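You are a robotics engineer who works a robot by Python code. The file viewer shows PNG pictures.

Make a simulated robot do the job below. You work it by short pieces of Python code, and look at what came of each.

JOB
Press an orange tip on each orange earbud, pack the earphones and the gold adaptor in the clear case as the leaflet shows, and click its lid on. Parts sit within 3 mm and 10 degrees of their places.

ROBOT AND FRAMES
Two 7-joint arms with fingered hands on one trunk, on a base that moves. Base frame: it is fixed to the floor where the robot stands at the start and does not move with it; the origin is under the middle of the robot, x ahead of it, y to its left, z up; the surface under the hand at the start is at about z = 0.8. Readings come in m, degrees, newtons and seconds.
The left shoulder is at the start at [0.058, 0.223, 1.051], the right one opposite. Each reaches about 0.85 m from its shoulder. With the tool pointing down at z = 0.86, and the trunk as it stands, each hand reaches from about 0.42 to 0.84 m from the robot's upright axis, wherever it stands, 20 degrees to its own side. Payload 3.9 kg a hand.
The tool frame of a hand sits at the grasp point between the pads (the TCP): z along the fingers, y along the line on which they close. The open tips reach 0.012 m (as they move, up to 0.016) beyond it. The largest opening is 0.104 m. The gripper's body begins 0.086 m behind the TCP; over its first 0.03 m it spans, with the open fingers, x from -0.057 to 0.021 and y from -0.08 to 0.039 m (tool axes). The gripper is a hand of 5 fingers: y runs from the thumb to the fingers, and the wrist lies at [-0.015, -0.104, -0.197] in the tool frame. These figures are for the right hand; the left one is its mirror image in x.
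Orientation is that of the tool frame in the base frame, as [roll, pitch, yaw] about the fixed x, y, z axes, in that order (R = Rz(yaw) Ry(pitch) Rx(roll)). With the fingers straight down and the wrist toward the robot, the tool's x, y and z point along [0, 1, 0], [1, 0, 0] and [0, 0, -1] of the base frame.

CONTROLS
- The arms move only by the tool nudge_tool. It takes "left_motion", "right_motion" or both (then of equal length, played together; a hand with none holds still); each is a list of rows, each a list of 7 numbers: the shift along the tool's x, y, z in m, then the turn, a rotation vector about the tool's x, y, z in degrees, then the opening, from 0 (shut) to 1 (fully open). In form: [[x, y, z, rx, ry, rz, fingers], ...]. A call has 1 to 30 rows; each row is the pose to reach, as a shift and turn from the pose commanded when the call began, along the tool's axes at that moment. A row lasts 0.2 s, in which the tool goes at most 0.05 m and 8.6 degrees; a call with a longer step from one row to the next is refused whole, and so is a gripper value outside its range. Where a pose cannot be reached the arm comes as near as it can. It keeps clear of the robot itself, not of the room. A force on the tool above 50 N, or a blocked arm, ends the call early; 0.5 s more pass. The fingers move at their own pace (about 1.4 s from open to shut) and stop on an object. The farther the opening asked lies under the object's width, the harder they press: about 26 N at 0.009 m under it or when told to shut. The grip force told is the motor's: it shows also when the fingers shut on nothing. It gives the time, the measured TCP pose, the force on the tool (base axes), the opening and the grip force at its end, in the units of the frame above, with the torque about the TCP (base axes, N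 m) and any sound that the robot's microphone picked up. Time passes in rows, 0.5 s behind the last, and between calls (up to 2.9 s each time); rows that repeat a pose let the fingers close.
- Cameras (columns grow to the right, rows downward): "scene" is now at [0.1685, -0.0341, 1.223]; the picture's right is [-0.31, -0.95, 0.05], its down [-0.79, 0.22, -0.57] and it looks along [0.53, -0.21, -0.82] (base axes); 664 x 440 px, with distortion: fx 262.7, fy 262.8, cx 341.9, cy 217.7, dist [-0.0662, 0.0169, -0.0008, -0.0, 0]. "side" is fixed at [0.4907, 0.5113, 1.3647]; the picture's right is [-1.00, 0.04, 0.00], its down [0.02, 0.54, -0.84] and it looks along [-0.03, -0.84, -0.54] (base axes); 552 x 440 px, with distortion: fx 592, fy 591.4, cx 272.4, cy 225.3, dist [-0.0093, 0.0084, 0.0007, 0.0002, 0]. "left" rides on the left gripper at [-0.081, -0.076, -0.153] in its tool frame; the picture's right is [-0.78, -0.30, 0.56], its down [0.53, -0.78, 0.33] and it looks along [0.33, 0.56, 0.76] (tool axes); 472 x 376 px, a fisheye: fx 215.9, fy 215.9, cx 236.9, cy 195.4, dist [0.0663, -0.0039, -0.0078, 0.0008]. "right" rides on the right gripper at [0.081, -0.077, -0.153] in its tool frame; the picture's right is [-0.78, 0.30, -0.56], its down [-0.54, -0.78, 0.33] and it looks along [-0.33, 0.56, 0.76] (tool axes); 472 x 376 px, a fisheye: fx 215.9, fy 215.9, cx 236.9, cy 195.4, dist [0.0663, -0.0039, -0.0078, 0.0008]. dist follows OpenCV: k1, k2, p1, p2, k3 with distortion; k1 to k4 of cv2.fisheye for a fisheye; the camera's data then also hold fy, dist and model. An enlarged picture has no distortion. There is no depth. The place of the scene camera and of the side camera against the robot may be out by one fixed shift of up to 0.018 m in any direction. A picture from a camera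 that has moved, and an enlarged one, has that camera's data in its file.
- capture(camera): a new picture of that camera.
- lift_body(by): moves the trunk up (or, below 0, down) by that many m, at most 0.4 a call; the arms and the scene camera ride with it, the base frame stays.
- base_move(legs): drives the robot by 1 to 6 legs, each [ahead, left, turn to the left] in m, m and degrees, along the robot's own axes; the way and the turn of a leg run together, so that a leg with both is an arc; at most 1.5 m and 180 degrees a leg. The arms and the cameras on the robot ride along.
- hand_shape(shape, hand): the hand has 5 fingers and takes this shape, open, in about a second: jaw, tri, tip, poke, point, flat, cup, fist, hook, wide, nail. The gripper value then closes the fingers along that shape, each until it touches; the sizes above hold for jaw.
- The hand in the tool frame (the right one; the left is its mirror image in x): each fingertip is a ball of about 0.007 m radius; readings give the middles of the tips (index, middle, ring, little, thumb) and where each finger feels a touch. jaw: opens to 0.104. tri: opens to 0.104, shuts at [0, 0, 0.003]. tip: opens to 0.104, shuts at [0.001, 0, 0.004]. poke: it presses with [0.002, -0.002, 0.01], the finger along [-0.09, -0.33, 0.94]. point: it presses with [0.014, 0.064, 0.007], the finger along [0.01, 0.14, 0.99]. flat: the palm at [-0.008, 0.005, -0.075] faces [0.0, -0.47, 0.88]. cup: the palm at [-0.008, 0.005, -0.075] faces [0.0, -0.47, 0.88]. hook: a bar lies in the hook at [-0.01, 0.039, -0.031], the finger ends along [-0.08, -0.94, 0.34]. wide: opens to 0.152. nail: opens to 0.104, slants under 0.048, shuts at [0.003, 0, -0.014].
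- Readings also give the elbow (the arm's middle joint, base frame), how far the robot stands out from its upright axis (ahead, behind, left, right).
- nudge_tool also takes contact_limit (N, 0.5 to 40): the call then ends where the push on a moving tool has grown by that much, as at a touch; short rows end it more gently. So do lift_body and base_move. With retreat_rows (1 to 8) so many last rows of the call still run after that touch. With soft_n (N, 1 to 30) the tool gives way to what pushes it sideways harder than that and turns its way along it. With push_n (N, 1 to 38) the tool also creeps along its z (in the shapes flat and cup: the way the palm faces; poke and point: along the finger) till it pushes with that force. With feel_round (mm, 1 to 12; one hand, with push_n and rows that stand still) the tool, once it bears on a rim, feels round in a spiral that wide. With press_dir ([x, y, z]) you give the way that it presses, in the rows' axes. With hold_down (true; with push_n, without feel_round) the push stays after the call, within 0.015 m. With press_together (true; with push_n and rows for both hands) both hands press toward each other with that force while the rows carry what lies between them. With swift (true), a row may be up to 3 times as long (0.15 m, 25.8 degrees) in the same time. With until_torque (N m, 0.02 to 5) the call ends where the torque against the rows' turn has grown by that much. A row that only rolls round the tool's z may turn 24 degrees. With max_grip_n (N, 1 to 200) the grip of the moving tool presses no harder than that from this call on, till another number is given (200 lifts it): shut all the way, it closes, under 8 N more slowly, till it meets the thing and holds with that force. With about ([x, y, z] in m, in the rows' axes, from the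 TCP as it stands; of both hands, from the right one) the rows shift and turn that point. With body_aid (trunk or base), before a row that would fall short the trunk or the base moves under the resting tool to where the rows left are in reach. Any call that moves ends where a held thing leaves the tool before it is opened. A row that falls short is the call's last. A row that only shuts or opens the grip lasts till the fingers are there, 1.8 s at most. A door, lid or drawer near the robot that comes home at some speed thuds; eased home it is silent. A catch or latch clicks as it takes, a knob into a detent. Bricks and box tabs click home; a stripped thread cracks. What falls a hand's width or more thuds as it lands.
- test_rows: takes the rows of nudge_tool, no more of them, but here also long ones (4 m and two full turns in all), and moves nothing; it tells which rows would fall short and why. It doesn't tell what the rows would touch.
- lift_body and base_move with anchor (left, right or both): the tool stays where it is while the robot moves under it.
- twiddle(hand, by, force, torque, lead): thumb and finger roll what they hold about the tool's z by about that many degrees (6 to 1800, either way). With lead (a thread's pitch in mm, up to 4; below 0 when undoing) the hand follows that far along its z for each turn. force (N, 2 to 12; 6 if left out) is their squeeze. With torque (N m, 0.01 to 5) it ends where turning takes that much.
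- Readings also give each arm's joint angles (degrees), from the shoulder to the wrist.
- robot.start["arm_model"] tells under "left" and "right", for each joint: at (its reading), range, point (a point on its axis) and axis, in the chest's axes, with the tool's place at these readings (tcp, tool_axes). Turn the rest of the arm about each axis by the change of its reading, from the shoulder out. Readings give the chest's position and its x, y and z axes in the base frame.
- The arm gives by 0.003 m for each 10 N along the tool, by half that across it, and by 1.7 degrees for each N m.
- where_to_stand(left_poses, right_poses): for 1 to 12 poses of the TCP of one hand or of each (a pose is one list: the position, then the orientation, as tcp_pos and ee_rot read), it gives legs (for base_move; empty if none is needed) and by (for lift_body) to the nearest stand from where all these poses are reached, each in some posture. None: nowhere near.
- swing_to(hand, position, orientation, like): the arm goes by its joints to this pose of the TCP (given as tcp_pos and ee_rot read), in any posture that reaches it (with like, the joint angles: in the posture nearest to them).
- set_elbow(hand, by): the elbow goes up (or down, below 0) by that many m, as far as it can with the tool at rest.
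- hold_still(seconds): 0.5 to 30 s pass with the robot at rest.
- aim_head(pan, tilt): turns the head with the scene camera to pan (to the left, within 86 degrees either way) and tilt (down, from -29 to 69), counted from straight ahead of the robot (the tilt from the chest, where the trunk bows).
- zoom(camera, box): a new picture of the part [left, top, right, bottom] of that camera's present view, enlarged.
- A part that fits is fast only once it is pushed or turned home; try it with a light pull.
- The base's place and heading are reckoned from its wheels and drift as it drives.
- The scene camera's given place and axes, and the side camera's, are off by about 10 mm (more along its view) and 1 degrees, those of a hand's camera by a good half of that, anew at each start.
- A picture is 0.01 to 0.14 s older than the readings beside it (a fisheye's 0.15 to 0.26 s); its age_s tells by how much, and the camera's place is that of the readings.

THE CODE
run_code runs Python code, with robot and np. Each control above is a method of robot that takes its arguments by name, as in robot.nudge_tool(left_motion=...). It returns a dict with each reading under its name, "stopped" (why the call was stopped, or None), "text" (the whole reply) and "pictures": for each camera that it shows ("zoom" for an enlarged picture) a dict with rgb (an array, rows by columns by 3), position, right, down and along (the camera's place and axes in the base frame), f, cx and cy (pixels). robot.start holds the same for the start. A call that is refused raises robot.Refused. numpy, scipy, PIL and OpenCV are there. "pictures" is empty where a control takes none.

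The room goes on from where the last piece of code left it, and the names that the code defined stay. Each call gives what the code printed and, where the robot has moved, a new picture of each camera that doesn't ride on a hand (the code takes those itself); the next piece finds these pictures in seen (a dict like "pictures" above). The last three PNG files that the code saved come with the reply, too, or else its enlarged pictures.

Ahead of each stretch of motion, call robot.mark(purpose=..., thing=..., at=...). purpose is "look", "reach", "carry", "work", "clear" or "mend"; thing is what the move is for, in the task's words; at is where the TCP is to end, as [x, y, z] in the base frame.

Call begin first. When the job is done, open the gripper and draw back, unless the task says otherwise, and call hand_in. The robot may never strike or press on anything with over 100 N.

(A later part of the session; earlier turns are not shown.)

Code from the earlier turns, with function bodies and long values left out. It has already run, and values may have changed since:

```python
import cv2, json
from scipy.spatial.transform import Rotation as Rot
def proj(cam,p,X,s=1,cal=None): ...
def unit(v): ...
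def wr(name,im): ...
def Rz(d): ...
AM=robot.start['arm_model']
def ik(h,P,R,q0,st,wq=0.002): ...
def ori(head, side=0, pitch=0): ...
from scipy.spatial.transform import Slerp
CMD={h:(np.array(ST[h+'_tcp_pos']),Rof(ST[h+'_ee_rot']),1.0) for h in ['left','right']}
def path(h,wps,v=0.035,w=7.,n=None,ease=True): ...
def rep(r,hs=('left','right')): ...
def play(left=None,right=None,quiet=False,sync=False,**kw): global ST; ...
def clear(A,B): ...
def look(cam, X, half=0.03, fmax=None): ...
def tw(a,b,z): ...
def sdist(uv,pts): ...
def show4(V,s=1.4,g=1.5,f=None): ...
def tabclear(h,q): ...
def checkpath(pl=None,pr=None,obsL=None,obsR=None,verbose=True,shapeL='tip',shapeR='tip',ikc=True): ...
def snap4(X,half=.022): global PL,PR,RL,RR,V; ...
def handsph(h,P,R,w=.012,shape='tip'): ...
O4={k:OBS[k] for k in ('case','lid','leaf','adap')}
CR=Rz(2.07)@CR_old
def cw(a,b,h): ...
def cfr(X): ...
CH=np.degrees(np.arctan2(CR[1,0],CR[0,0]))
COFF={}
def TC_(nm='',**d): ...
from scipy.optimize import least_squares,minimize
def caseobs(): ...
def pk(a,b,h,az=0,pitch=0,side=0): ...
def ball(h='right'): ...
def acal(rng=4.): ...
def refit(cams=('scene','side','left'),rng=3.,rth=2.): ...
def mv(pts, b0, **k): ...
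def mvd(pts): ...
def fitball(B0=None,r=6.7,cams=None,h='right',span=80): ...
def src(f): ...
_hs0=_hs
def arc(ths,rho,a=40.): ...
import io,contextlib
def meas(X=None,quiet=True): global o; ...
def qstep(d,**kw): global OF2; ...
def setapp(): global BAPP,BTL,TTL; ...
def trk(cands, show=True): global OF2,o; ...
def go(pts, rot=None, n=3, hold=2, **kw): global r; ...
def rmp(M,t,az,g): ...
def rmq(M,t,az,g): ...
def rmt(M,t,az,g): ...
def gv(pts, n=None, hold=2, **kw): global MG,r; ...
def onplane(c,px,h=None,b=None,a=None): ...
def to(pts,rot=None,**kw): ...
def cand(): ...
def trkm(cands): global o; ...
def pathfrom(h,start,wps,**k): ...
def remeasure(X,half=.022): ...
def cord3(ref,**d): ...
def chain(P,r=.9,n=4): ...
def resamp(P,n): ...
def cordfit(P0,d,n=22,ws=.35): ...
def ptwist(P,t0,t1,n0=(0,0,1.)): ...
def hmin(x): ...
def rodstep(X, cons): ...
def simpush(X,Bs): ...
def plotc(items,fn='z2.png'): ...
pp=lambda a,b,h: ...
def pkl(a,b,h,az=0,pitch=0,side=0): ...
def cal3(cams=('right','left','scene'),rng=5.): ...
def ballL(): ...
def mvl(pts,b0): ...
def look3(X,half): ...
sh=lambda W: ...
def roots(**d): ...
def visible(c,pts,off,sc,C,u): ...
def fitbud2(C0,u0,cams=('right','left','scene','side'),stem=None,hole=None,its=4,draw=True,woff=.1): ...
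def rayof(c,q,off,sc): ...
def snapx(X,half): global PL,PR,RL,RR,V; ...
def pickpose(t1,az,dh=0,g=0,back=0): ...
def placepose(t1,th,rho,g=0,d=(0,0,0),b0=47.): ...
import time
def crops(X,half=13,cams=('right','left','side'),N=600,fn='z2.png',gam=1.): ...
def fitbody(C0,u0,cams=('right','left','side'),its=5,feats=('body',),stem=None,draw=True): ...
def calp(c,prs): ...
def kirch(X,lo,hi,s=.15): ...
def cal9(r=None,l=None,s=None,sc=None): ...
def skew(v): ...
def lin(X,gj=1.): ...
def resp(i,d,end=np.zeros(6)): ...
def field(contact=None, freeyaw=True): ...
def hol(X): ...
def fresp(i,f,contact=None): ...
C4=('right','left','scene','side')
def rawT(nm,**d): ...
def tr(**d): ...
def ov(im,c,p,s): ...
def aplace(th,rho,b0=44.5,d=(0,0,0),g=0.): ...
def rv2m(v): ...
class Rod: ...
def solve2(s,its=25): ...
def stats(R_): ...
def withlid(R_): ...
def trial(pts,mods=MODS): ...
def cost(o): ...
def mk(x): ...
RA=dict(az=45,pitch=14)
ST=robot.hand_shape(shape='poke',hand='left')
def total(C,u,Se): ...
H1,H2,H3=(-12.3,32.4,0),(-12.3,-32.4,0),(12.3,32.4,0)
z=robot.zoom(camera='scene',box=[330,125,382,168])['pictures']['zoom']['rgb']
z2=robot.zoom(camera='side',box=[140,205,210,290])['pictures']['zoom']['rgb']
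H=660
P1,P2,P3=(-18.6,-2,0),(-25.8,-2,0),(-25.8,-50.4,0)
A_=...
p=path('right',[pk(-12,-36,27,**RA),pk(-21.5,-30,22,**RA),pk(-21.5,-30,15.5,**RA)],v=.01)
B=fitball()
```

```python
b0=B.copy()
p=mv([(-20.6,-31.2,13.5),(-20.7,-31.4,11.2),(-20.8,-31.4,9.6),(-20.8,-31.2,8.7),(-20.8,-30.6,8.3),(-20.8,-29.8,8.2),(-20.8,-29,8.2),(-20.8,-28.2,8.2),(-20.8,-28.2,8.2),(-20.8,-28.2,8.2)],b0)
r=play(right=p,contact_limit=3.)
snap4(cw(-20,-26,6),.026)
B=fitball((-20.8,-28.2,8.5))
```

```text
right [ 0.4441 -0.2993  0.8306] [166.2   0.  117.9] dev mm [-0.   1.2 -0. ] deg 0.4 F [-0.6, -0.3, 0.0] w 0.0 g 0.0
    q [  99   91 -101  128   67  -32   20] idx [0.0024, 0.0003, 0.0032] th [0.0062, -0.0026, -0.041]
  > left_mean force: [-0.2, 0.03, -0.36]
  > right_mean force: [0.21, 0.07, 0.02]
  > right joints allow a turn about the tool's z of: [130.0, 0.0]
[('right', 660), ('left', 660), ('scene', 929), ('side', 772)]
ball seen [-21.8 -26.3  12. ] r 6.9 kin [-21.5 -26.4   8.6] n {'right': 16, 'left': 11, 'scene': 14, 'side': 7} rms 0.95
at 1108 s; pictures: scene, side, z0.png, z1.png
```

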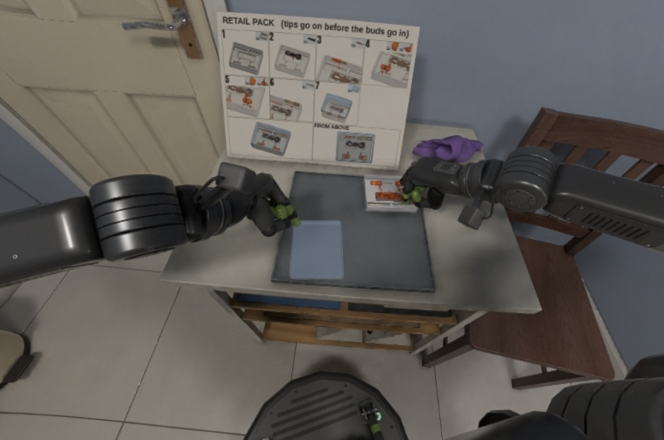

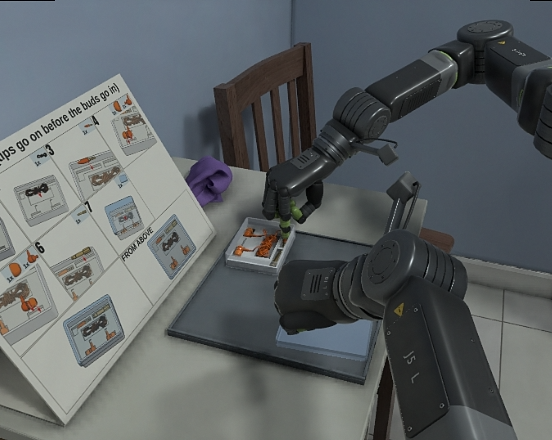

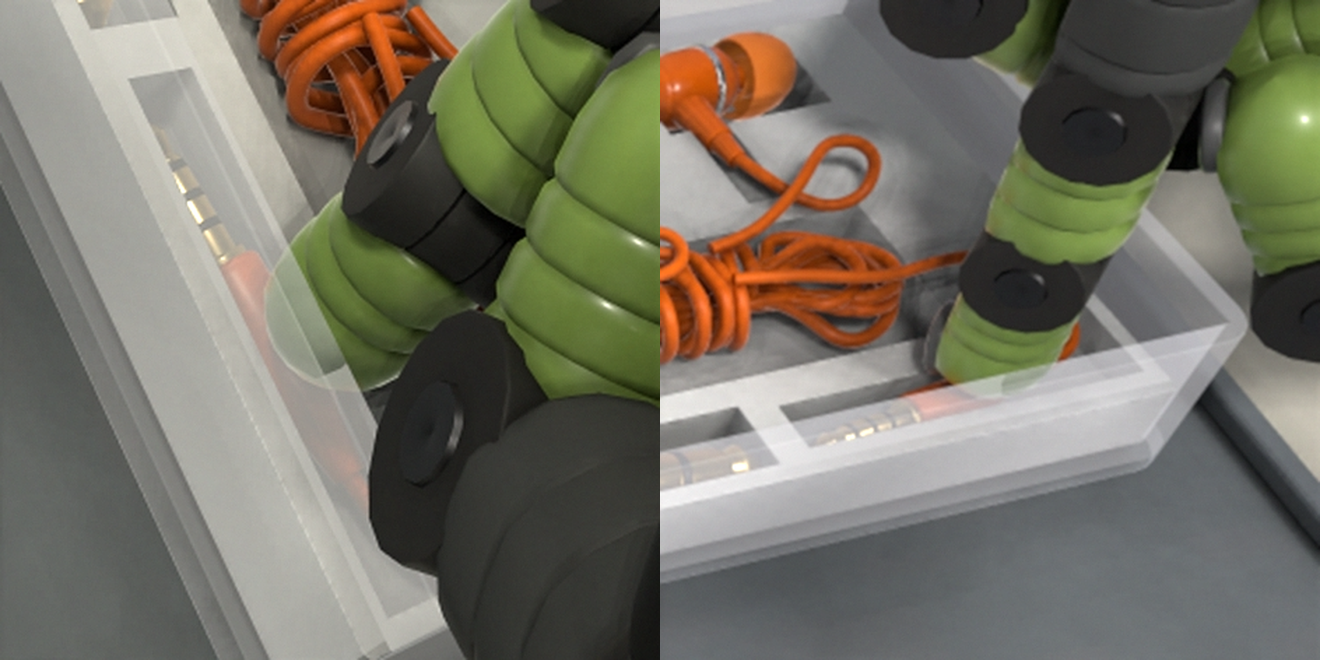

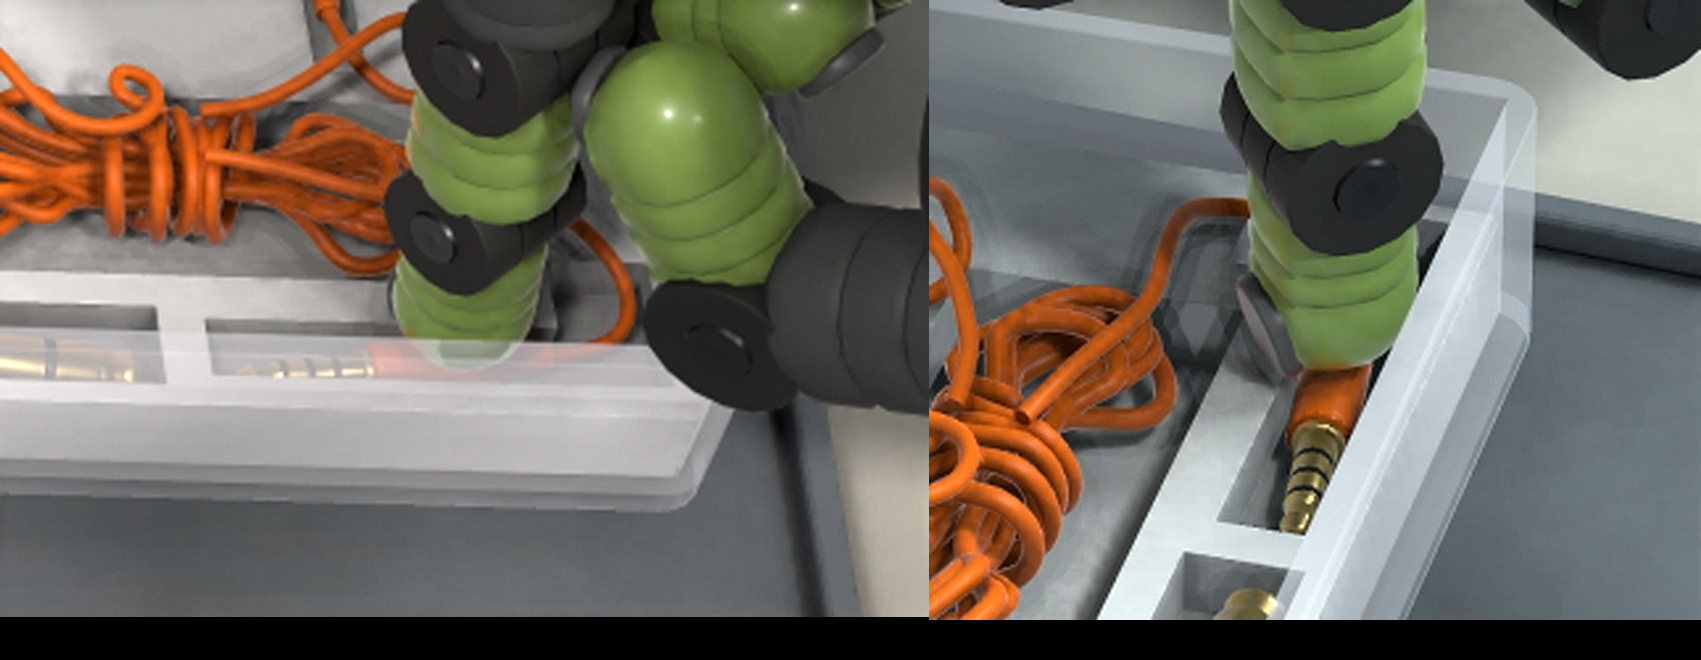

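```python
p=mvd([(.2,0,-.5),(.3,.4,-.8),(.3,1,-.8),(.3,1.7,-.8),(.3,2.4,-.8),(.3,2.4,-.8),(.3,2.4,-.8)])
r=play(right=p,contact_limit=3.)
snap4(cw(-20,-26,6),.026);print(ball())
```

```text
right [ 0.4464 -0.297   0.8298] [166.2   0.  117.9] dev mm [ 1.3  1.3 -0. ] deg 0.4 F [0.4, 0.0, 0.6] w 0.0 g 0.1
    q [  99   90 -101  128   66  -32   21] idx [0.0024, 0.0003, 0.0032] th [0.0062, -0.0026, -0.041]
  > left_mean force: [-0.2, -0.26, 0.42]
  > right_mean force: [0.06, -0.3, 0.08]
  > right joints allow a turn about the tool's z of: [130.0, 0.0]
[('right', 660), ('left', 660), ('scene', 929), ('side', 772)]
[-21.9 -23.5   6.5]
at 1109 s; pictures: scene, side, z0.png, z1.png
```

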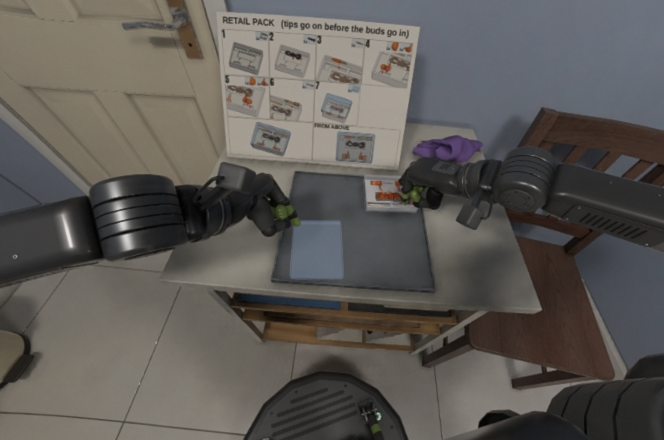

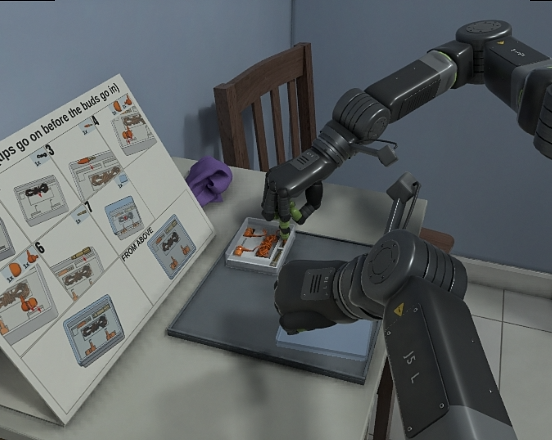

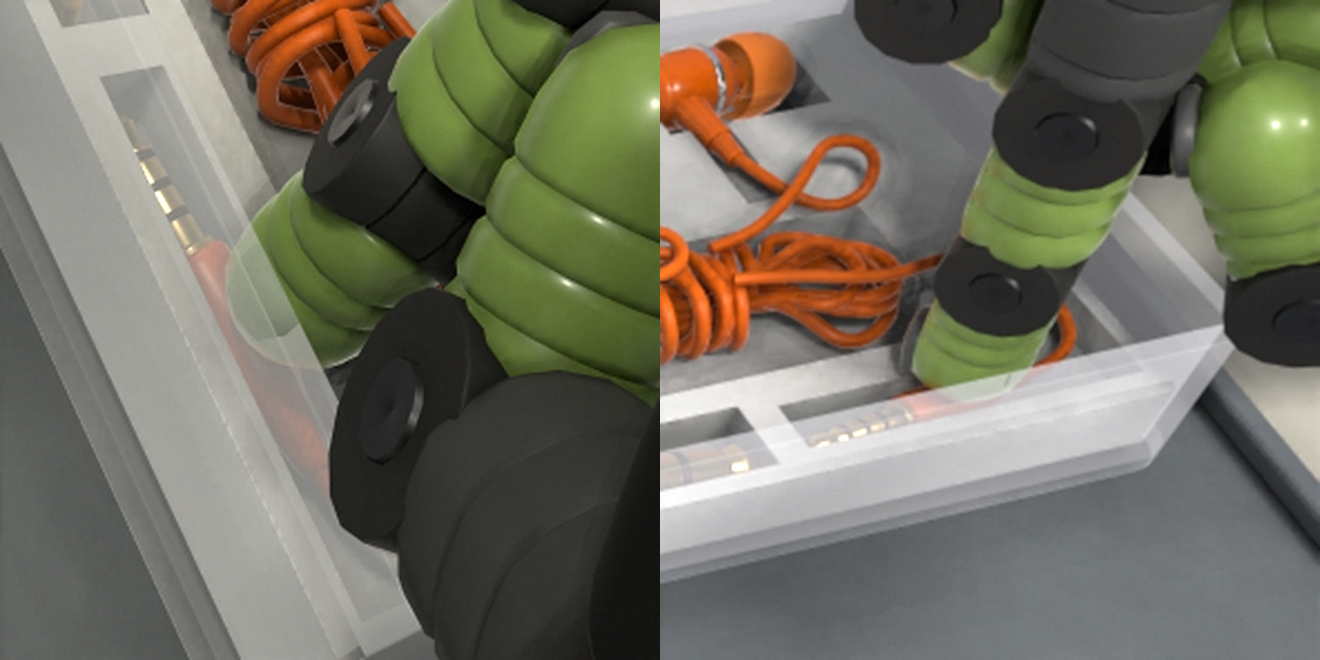

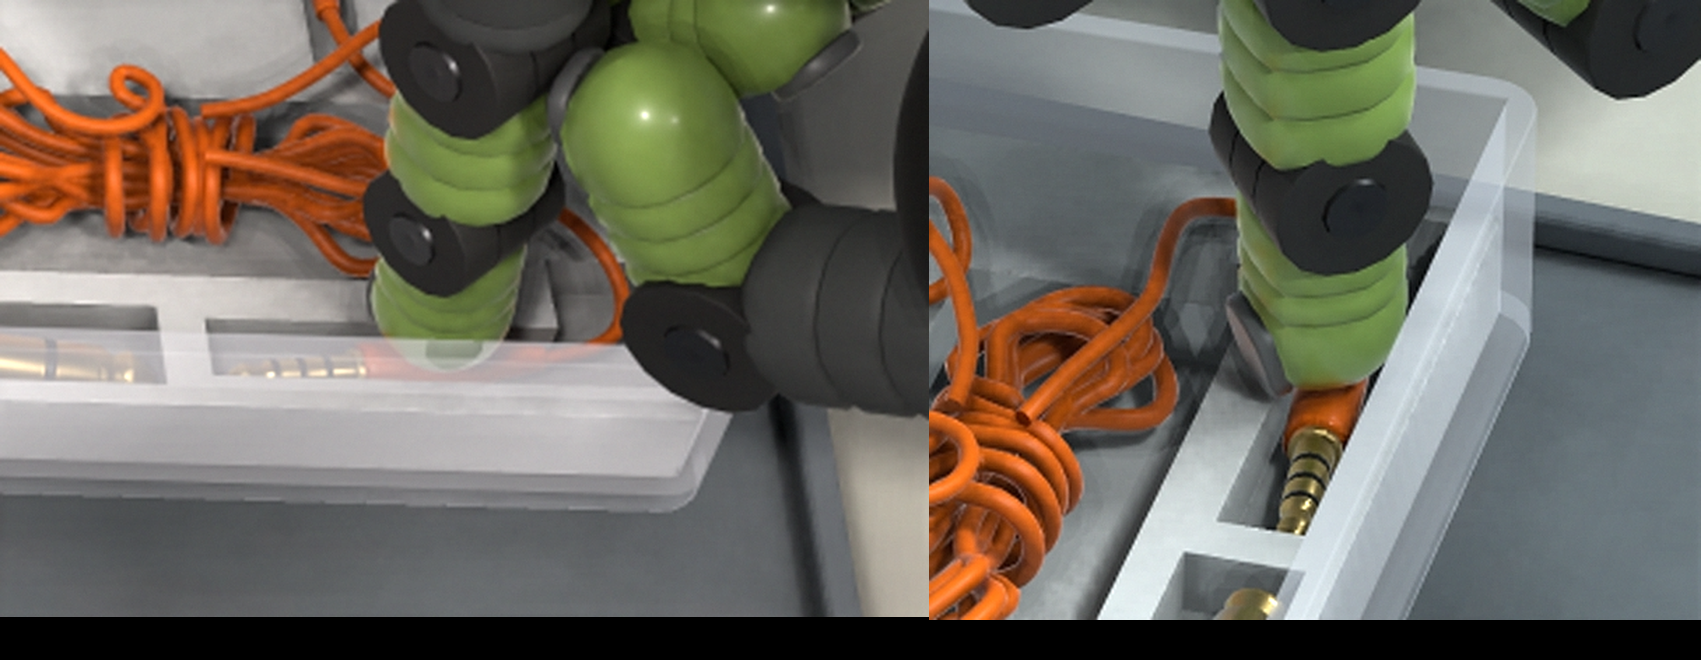

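```python
p=mvd([(0,.3,-.4),(0,.9,-.5),(0,1.5,-.5),(0,1.9,-.5),(0,1.9,-.5),(0,2.0,.2),(0,2.1,1.2),(.3,2.1,3),(1,1.5,7),(3,-2,14),(6,-8,22),(8,-14,27),(8,-14,27),(8,-14,27)])
r=play(right=p)
with contextlib.redirect_stdout(io.StringIO()): snap4(cw(15,5,0),.05)
refit()
snap4(cw(-20,-22,0),.026)
```

```text
right [ 0.4492 -0.3137  0.8554] [166.2   0.1 117.9] dev mm [ 0.6  0.4 -1.4] deg 0.4 F [-0.6, 0.0, 0.1] w 0.0 g 0.1
    q [101  92 -98 127  77 -35  12] idx [0.0032, -0.002, 0.002] th [0.0062, -0.0026, -0.041]
  > left_mean force: [-0.04, -0.13, 0.29]
  > right_mean force: [-0.13, 0.13, 0.18]
  > right joints allow a turn about the tool's z of: [140.0, -190.0]
case moved [0.13 0.03 0.19] score 224 CH -17.2
offsets right [ 1.4 -1.8] (66) | left [-1.4  1.2] (77) | scene [-1.  0.] (90) | side [-0.2  0.2] (80)
[('right', 660), ('left', 660), ('scene', 929), ('side', 772)]
at 1112 s; pictures: scene, side, z0.png, z1.png
```

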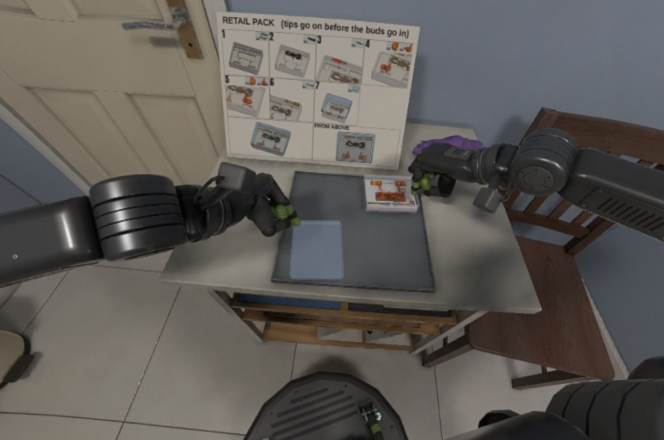

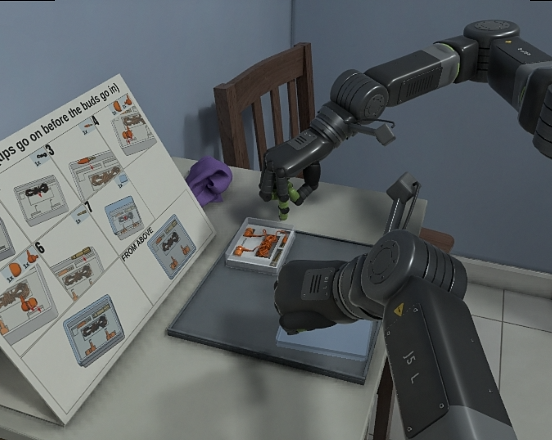

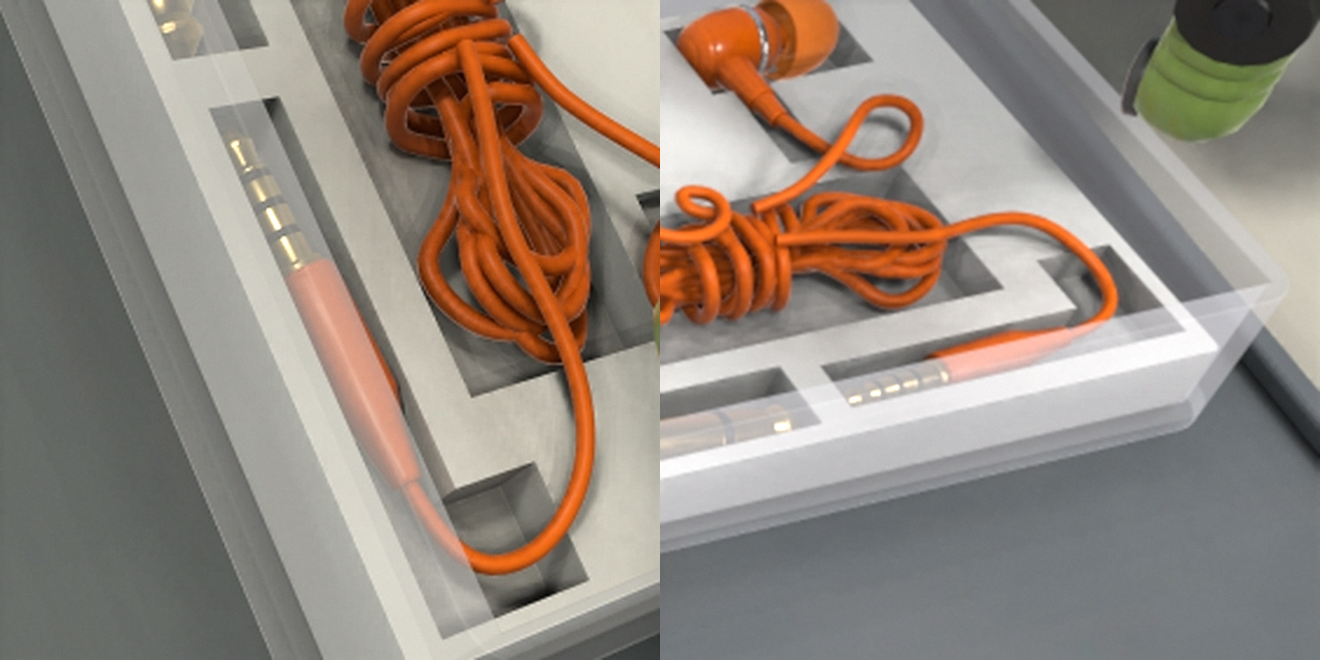

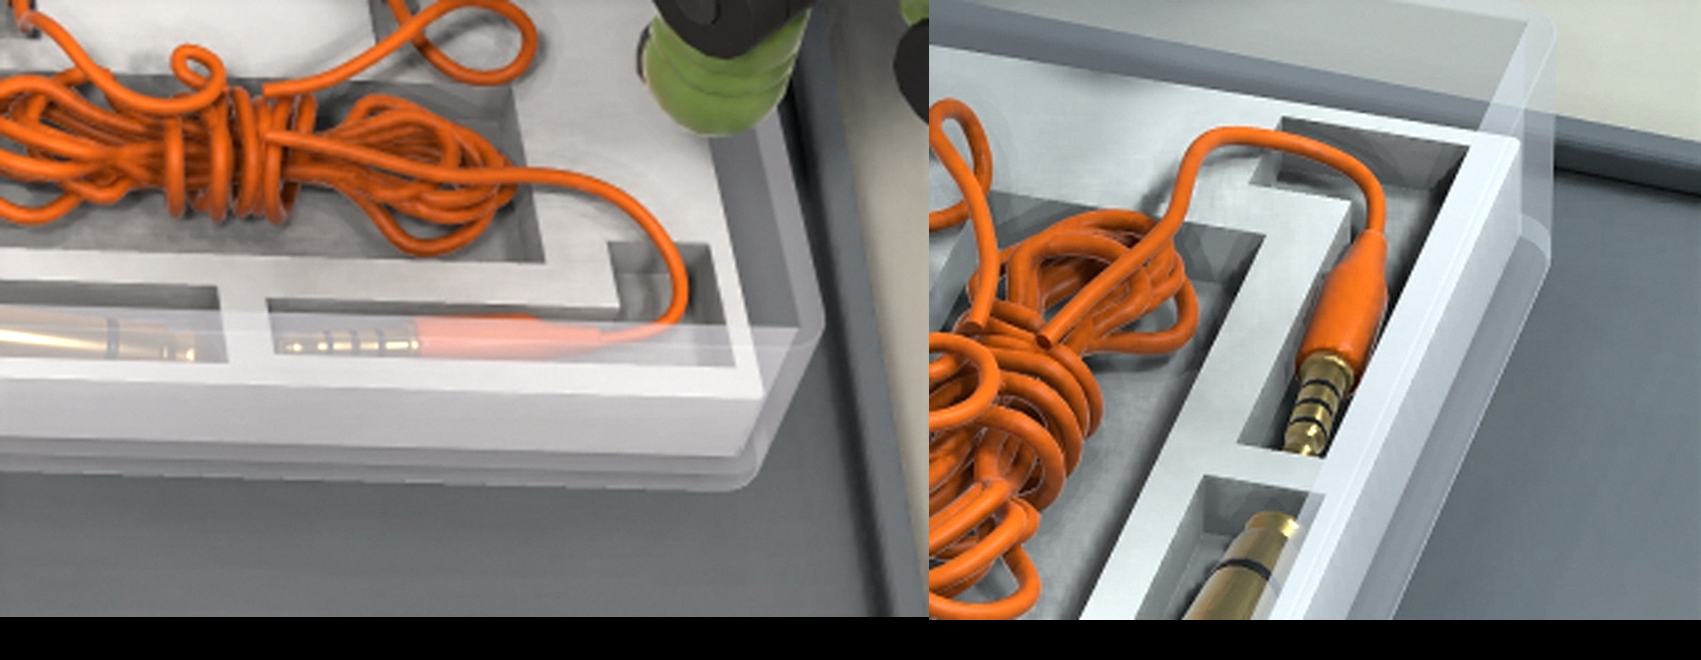

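```python
with contextlib.redirect_stdout(io.StringIO()): snap4(cw(38,-27,2),.022)
CL,uL=fitbody((41.2,-22.5,-.3),(-.02,-1,.06),cams=C4,feats=('body','sil'),draw=False)
with contextlib.redirect_stdout(io.StringIO()): snap4(cw(38,27,2),.022)
CRb,uRb=fitbody((39.9,23.2,0),(-.06,1,-.07),cams=C4,feats=('body','sil'),draw=False)
LC=tw(-82,18,6) if True else None
print(LC);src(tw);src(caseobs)
V={c:look(c,np.array([LC[0],LC[1],.815]),.085) for c in ('scene','side')};show4(V)
```

```text
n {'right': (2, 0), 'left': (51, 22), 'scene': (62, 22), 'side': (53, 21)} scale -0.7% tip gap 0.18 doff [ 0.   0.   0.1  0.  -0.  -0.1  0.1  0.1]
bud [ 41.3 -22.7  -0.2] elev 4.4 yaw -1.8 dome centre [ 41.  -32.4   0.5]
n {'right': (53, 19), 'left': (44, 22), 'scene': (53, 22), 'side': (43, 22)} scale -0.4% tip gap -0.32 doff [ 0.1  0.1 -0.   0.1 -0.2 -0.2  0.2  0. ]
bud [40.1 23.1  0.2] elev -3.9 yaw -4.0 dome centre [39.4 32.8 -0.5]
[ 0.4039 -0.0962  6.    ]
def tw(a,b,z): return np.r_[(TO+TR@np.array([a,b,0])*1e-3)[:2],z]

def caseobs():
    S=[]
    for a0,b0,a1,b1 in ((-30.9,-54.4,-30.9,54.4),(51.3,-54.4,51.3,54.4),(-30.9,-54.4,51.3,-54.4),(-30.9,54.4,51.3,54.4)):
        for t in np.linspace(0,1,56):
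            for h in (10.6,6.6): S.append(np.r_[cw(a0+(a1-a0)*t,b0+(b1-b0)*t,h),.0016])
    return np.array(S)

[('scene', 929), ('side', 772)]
at 1112 s; pictures: z1.png, z0.png
```

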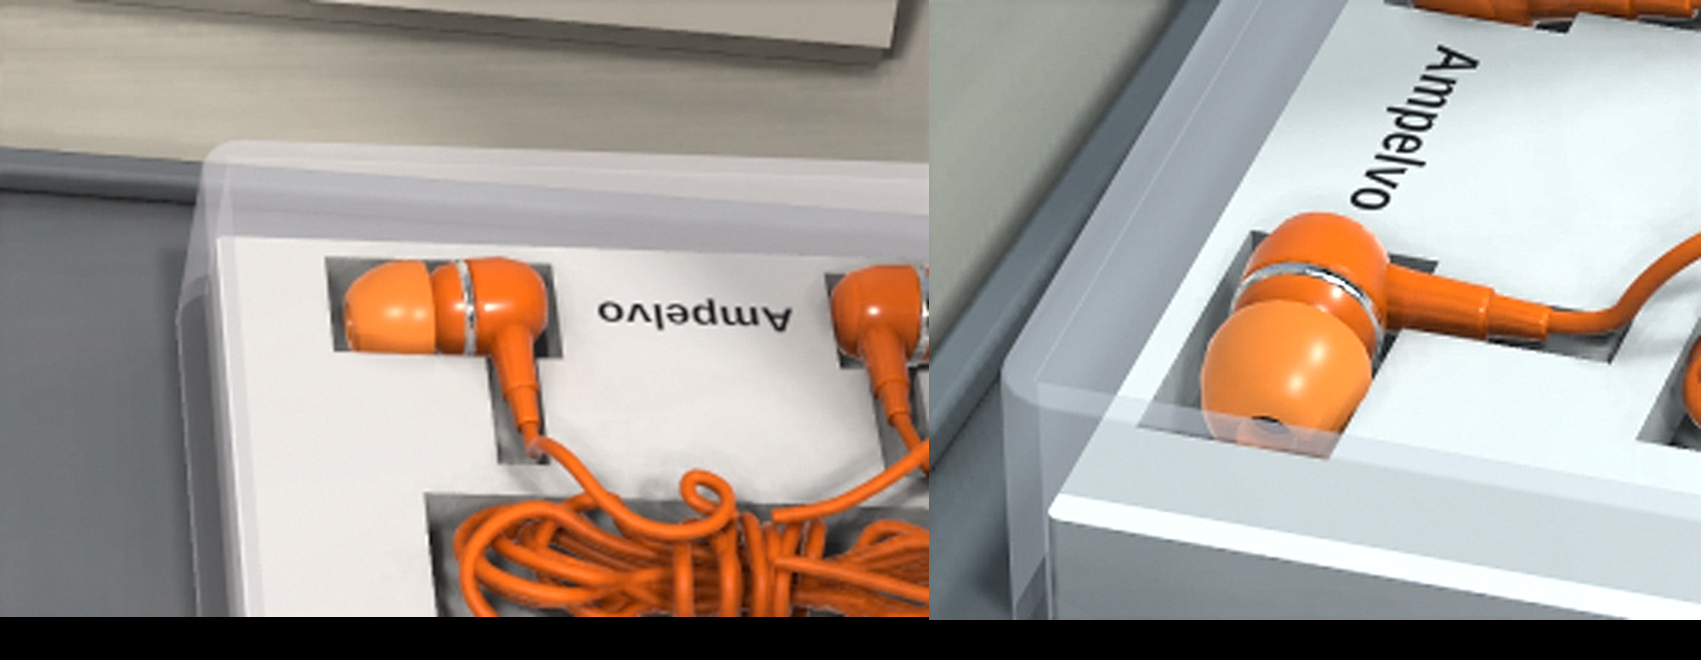

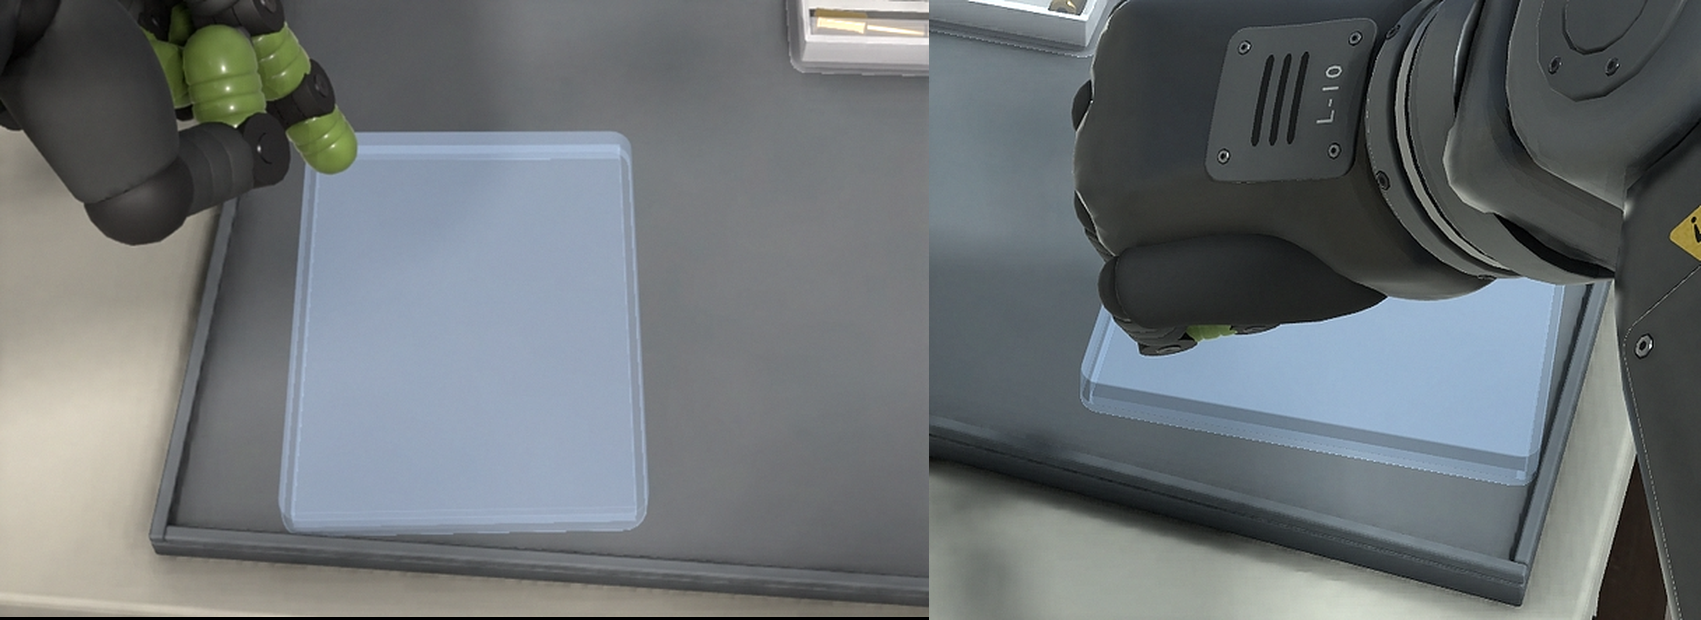

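```python
def rrect(L,W,r,n=6):
    P=[]
    for sx,sy,a0 in ((1,1,0),(-1,1,90),(-1,-1,180),(1,-1,270)):
        for t in np.radians(np.linspace(a0,a0+90,n)): P.append((sx*(L/2-r)+r*np.cos(t),sy*(W/2-r)+r*np.sin(t)))
    return np.array(P)
def boxpts(C,R,L,W,z0,z1,r=5.):
    Q=rrect(L,W,r);return C+np.vstack([np.c_[Q,np.full(len(Q),z)] for z in (z0,z1)])@R.T*1e-3
PK={'scene':np.array([(380,131),(480,131),(600,131),(302,190),(291,330),(279,490),(633,170),(640,330),(648,490),(310,531),(460,531),(620,529)],float),
    'side':np.array([(1110,413),(1300,446),(1505,483),(1086,360),(1100,320),(1543,445),(1562,295)],float)-[929,0]}
def res(x):
    C=np.r_[x[0]*1e-3+.404,x[1]*1e-3-.096,.8084];R=Rz(x[2]);X=boxpts(C,R,x[3],x[4],0,x[5]);e=[]
    for c,p in PK.items():
        sc=V[c]['f']/np.linalg.norm(C-V[c]['position'])*1e-3;e+=list(sdist(proj(c,V[c],X)+COFF[c]*sc,p/1.4)/sc)
    return np.r_[e,(x[5]-11)*.5]
s=least_squares(res,[0,0,-17,118,92,11]);print(s.x.round(2),s.fun.round(1))
LIDC=np.r_[s.x[0]*1e-3+.404,s.x[1]*1e-3-.096,.8084];LIDH=s.x[2];LL,LW,LH=s.x[3:6];print(LIDC,cfr(LIDC),CH)
snap4(cw(10,0,3),.068)
```

```text
[ -5.44  -0.37 -15.61 118.53  93.82  12.42] [ 0.3  0.2  0.1  0.4  0.3  0.1  0.2 -0.1 -0.1 -1.1 -0.3 -0.  -0.3 -0.5 -0.3 -0.2 -0.3  1.2  0.1  0.7]
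[ 0.3986 -0.0964  0.8084] [-125.5  153.   -11.8] -17.206572434807594
[('right', 660), ('left', 660), ('scene', 929), ('side', 772)]
at 1112 s; pictures: z0.png, z1.png
```

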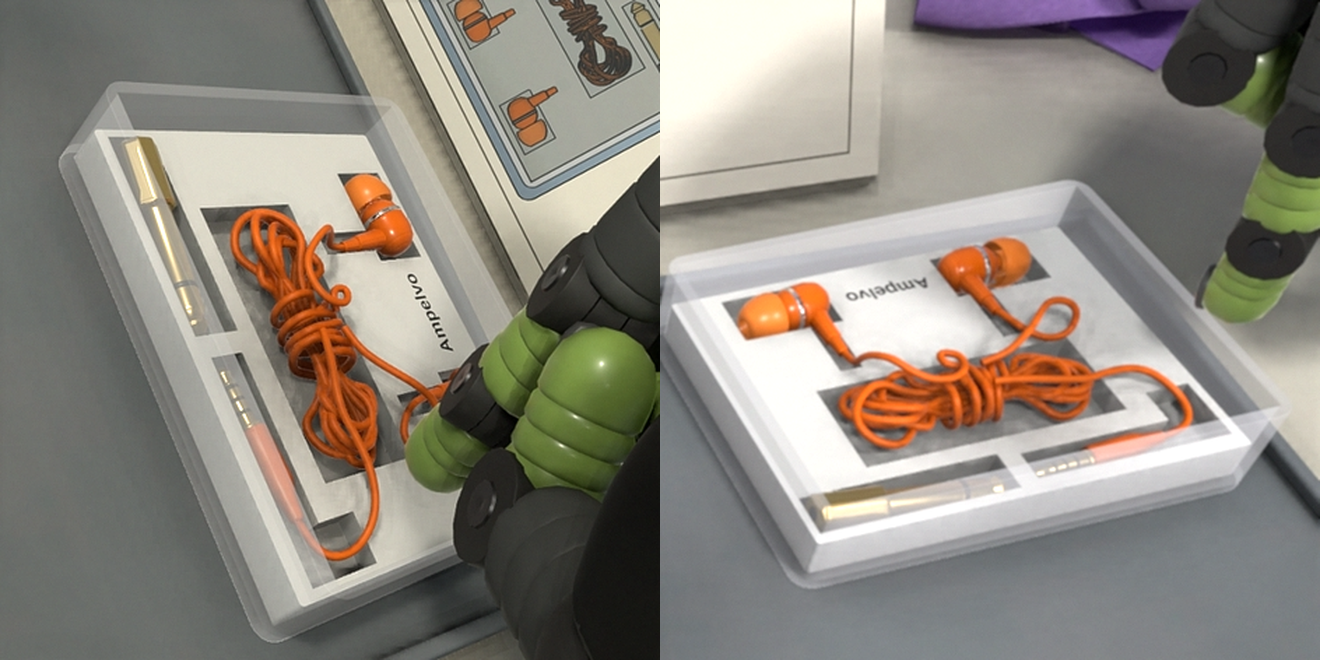

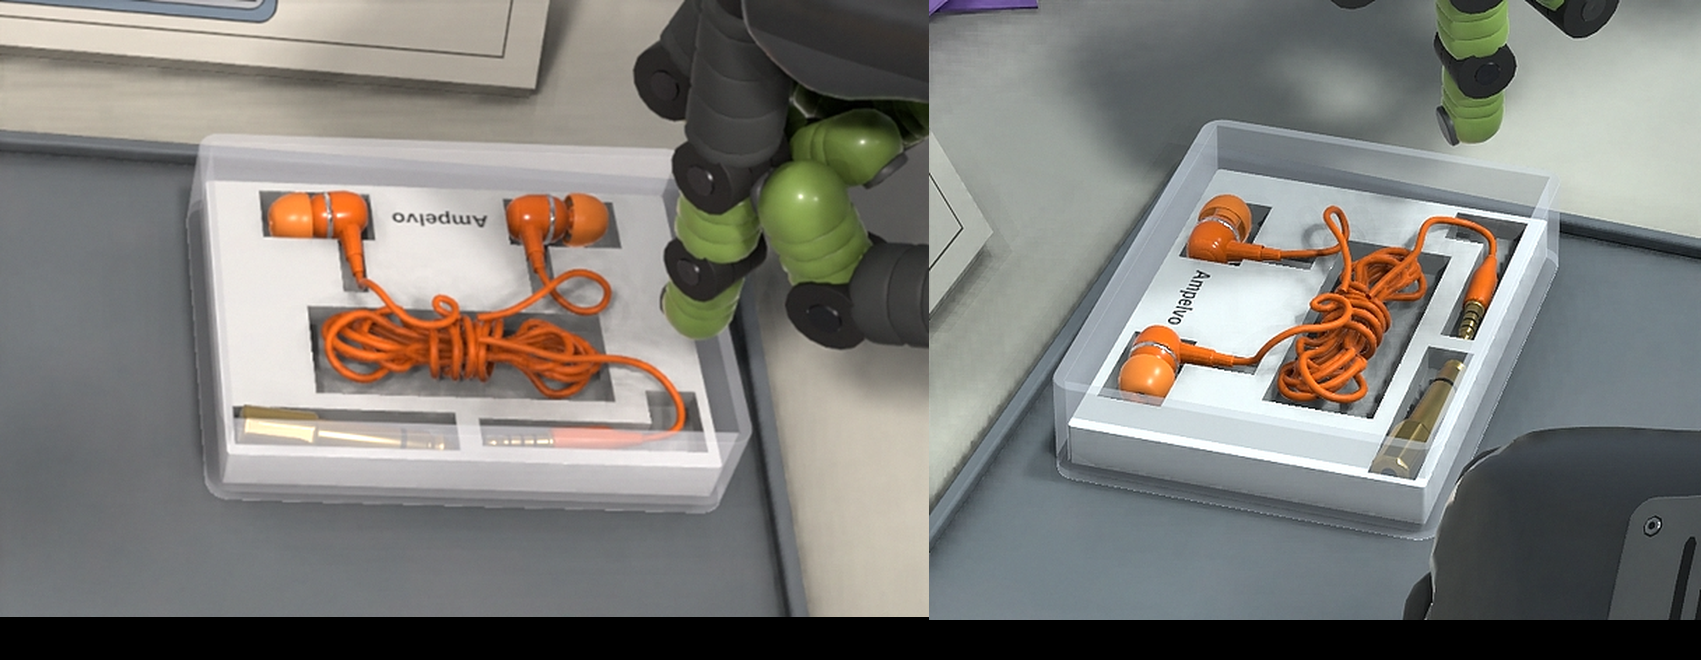

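```python
CC=cw(10.2,0,0)
for h,hd in (('left',LIDH-90),('right',LIDH+90)):
    for side in ((0,-8) if h=='left' else (0,8)):
      for pitch in (0,):
        q=np.array(ST[h+'_joint angles']);out=[]
        for s_ in np.linspace(0,1,6):
            P_=LIDC+[0,0,.012]+(CC+[0,0,.012]-LIDC-[0,0,.012])*s_;R_=ori(hd+(CH-hd)*s_,side,pitch)
            q,e1,e2,m=ik(h,P_,R_,q,ST);q,e1,e2,m=ik(h,P_,R_,q,ST);out.append((round(e1,1),round(e2,1),round(m),round(tabclear(h,q))))
            if s_ in (0,1): out.append(q.round().astype(int).tolist())
        print(h,side,str(out).replace('np.float64',''))
print(AM['left']['range'],AM['right']['range'])
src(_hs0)
```

```text
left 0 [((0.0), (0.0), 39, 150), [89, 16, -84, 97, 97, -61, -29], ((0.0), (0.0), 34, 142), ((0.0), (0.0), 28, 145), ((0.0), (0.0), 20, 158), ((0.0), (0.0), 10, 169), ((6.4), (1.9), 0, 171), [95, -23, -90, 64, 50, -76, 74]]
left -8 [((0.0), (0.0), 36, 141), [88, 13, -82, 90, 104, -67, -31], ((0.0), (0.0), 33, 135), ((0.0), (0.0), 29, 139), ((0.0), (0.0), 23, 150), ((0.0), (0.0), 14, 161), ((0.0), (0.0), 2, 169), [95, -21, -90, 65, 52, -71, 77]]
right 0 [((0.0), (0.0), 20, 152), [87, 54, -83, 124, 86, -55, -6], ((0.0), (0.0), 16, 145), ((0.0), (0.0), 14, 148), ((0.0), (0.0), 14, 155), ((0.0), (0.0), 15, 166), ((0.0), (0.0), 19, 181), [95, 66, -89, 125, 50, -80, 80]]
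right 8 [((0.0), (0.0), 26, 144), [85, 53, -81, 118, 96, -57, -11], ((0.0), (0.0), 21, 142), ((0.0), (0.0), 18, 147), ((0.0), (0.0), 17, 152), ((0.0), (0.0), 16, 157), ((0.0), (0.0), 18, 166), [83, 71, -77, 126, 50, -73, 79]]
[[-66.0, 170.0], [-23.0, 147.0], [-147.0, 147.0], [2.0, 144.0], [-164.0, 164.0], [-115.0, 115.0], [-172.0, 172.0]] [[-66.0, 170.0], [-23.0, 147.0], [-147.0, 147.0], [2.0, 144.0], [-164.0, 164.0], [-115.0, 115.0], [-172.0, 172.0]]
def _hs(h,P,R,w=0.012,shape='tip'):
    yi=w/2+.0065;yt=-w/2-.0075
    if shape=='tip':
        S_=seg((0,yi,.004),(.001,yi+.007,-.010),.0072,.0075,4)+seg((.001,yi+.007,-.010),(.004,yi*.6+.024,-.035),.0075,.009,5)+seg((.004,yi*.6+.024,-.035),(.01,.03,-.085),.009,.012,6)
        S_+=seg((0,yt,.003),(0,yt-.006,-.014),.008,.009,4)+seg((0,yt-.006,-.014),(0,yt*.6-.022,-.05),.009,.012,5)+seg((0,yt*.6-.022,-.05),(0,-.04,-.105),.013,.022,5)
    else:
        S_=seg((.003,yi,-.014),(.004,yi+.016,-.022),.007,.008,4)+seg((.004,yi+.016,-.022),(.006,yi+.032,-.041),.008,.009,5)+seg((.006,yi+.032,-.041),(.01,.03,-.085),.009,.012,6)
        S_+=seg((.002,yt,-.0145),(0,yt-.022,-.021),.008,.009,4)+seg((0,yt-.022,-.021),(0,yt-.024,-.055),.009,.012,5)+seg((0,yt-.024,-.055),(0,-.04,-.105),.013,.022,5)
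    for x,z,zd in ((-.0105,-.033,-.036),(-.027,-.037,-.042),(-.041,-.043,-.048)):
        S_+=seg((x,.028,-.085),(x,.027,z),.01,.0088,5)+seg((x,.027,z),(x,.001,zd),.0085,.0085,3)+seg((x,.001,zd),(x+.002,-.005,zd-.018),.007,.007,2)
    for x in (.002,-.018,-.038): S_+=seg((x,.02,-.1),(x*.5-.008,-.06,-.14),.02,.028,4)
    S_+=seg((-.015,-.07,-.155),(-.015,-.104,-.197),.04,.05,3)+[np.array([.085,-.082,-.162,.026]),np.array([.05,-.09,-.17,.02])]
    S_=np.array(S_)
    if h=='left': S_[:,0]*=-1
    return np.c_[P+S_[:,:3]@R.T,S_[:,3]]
at 1112 s; pictures: none, as the robot has not moved
```

```python
HD=LIDH+90;RP=ori(HD,4,0)
lidtop=LIDC+[0,0,.012]
hov=(LIDC+[0,0,.062]+RP[:,0]*.004,RP,1.)
Pc,Rc,_=CMD['right']
pr=path('right',[(Pc+[-.012,.04,.022],Slerp([0,1],Rot.from_matrix([Rc,RP]))(.25).as_matrix(),1.),hov],v=.03,w=6)
Pl,Rl,_=CMD['left'];lv=(Pl+[-.03,.115,.02],Rl,1.)
pl=path('left',[lv],n=5);pl+=[pl[-1]]*(len(pr)-len(pl))
w=checkpath(pl,pr,{k:O4[k] for k in ('lid','leaf')},{k:O4[k] for k in ('case','leaf','lid')},shapeL='poke',shapeR='poke')
print('jaw open vs left',clear(handsph('right',hov[0],RP,.115,'tip'),handsph('left',lv[0],lv[1],shape='poke')))
assert w['hands'][0]>25
robot.mark(purpose='reach',thing='lid',at=(LIDC+[0,0,.012]).round(4).tolist())
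r=play(left=pl,right=pr)
ST=robot.hand_shape(shape='jaw',hand='right');CMD['right']=(CMD['right'][0],CMD['right'][1],1.);rep(ST,['right']);print(ST['right_fingertips'])
V={c:(robot.capture(camera=c)['pictures'][c] if c in('right',) else look(c,LIDC+[0,0,.025],.1)) for c in ('right','left','scene','side')};show4(V)
```

```text
10 rows {'l-lid': (63.4, 0), 'l-leaf': (224.4, 0), 'l-low': (72.2, 0), 'l-ikerr': (-0.0, 9), 'l-margin': (6.5, 9), 'l-tab': (192.0, 0), 'r-case': (25.7, 0), 'r-leaf': (98.9, 0), 'r-lid': (42.0, 9), 'r-low': (49.1, 0), 'r-ikerr': (-0.0, 9), 'r-margin': (17.5, 3), 'r-tab': (150.0, 9), 'hands': (102.6, 9)} {'left': [81, 57, -69, 138, 65, -57, 79], 'right': [86, 53, -72, 123, 95, -64, -6]}
jaw open vs left (np.float64(68.7), 5, 0)
left [0.3879 0.0532 0.9056] [179.9  35.1  73.9] dev mm [ 0.1 -0.1  0.7] deg 0.1 F [0.2, -0.4, 0.3] w 0.0 g 0.0
    q [ 93  59 -82 138  65 -51  83] idx [-0.0022, -0.0006, 0.0026] th [-0.0068, -0.0047, -0.0403]
right [ 0.3954 -0.0946  0.8716] [179.9  -4.  164.5] dev mm [0.7 0.7 0.9] deg 0.1 F [0.1, 0.3, 0.4] w 0.0 g 0.1
    q [106  54 -95 123 102 -52  -8] idx [0.0037, 0.0004, 0.0035] th [0.0062, -0.0026, -0.041]
  > left joints allow a turn about the tool's z of: [30.0, -150.0]
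  > right joints allow a turn about the tool's z of: [200.0, -180.0]
right [ 0.3952 -0.0944  0.8715] [-180.    -4.1  164.6] dev mm [0.5 0.9 0.8] deg 0.2 F [-0.3, -0.1, -0.8] w 0.0972 g 0.1
    q [106  54 -95 123 102 -52  -8] idx [0.0041, 0.0547, 0.0042] th [0.0007, -0.0571, 0.002]
[[0.0041, 0.0547, 0.0042], [-0.0111, 0.0551, 0.0036], [-0.0277, 0.051, 0.0019], [-0.0439, 0.0471, -0.0137], [0.0007, -0.0571, 0.002]]
[('right', 660), ('left', 660), ('scene', 929), ('side', 772)]
at 1116 s; pictures: scene, side, z0.png, z1.png
```

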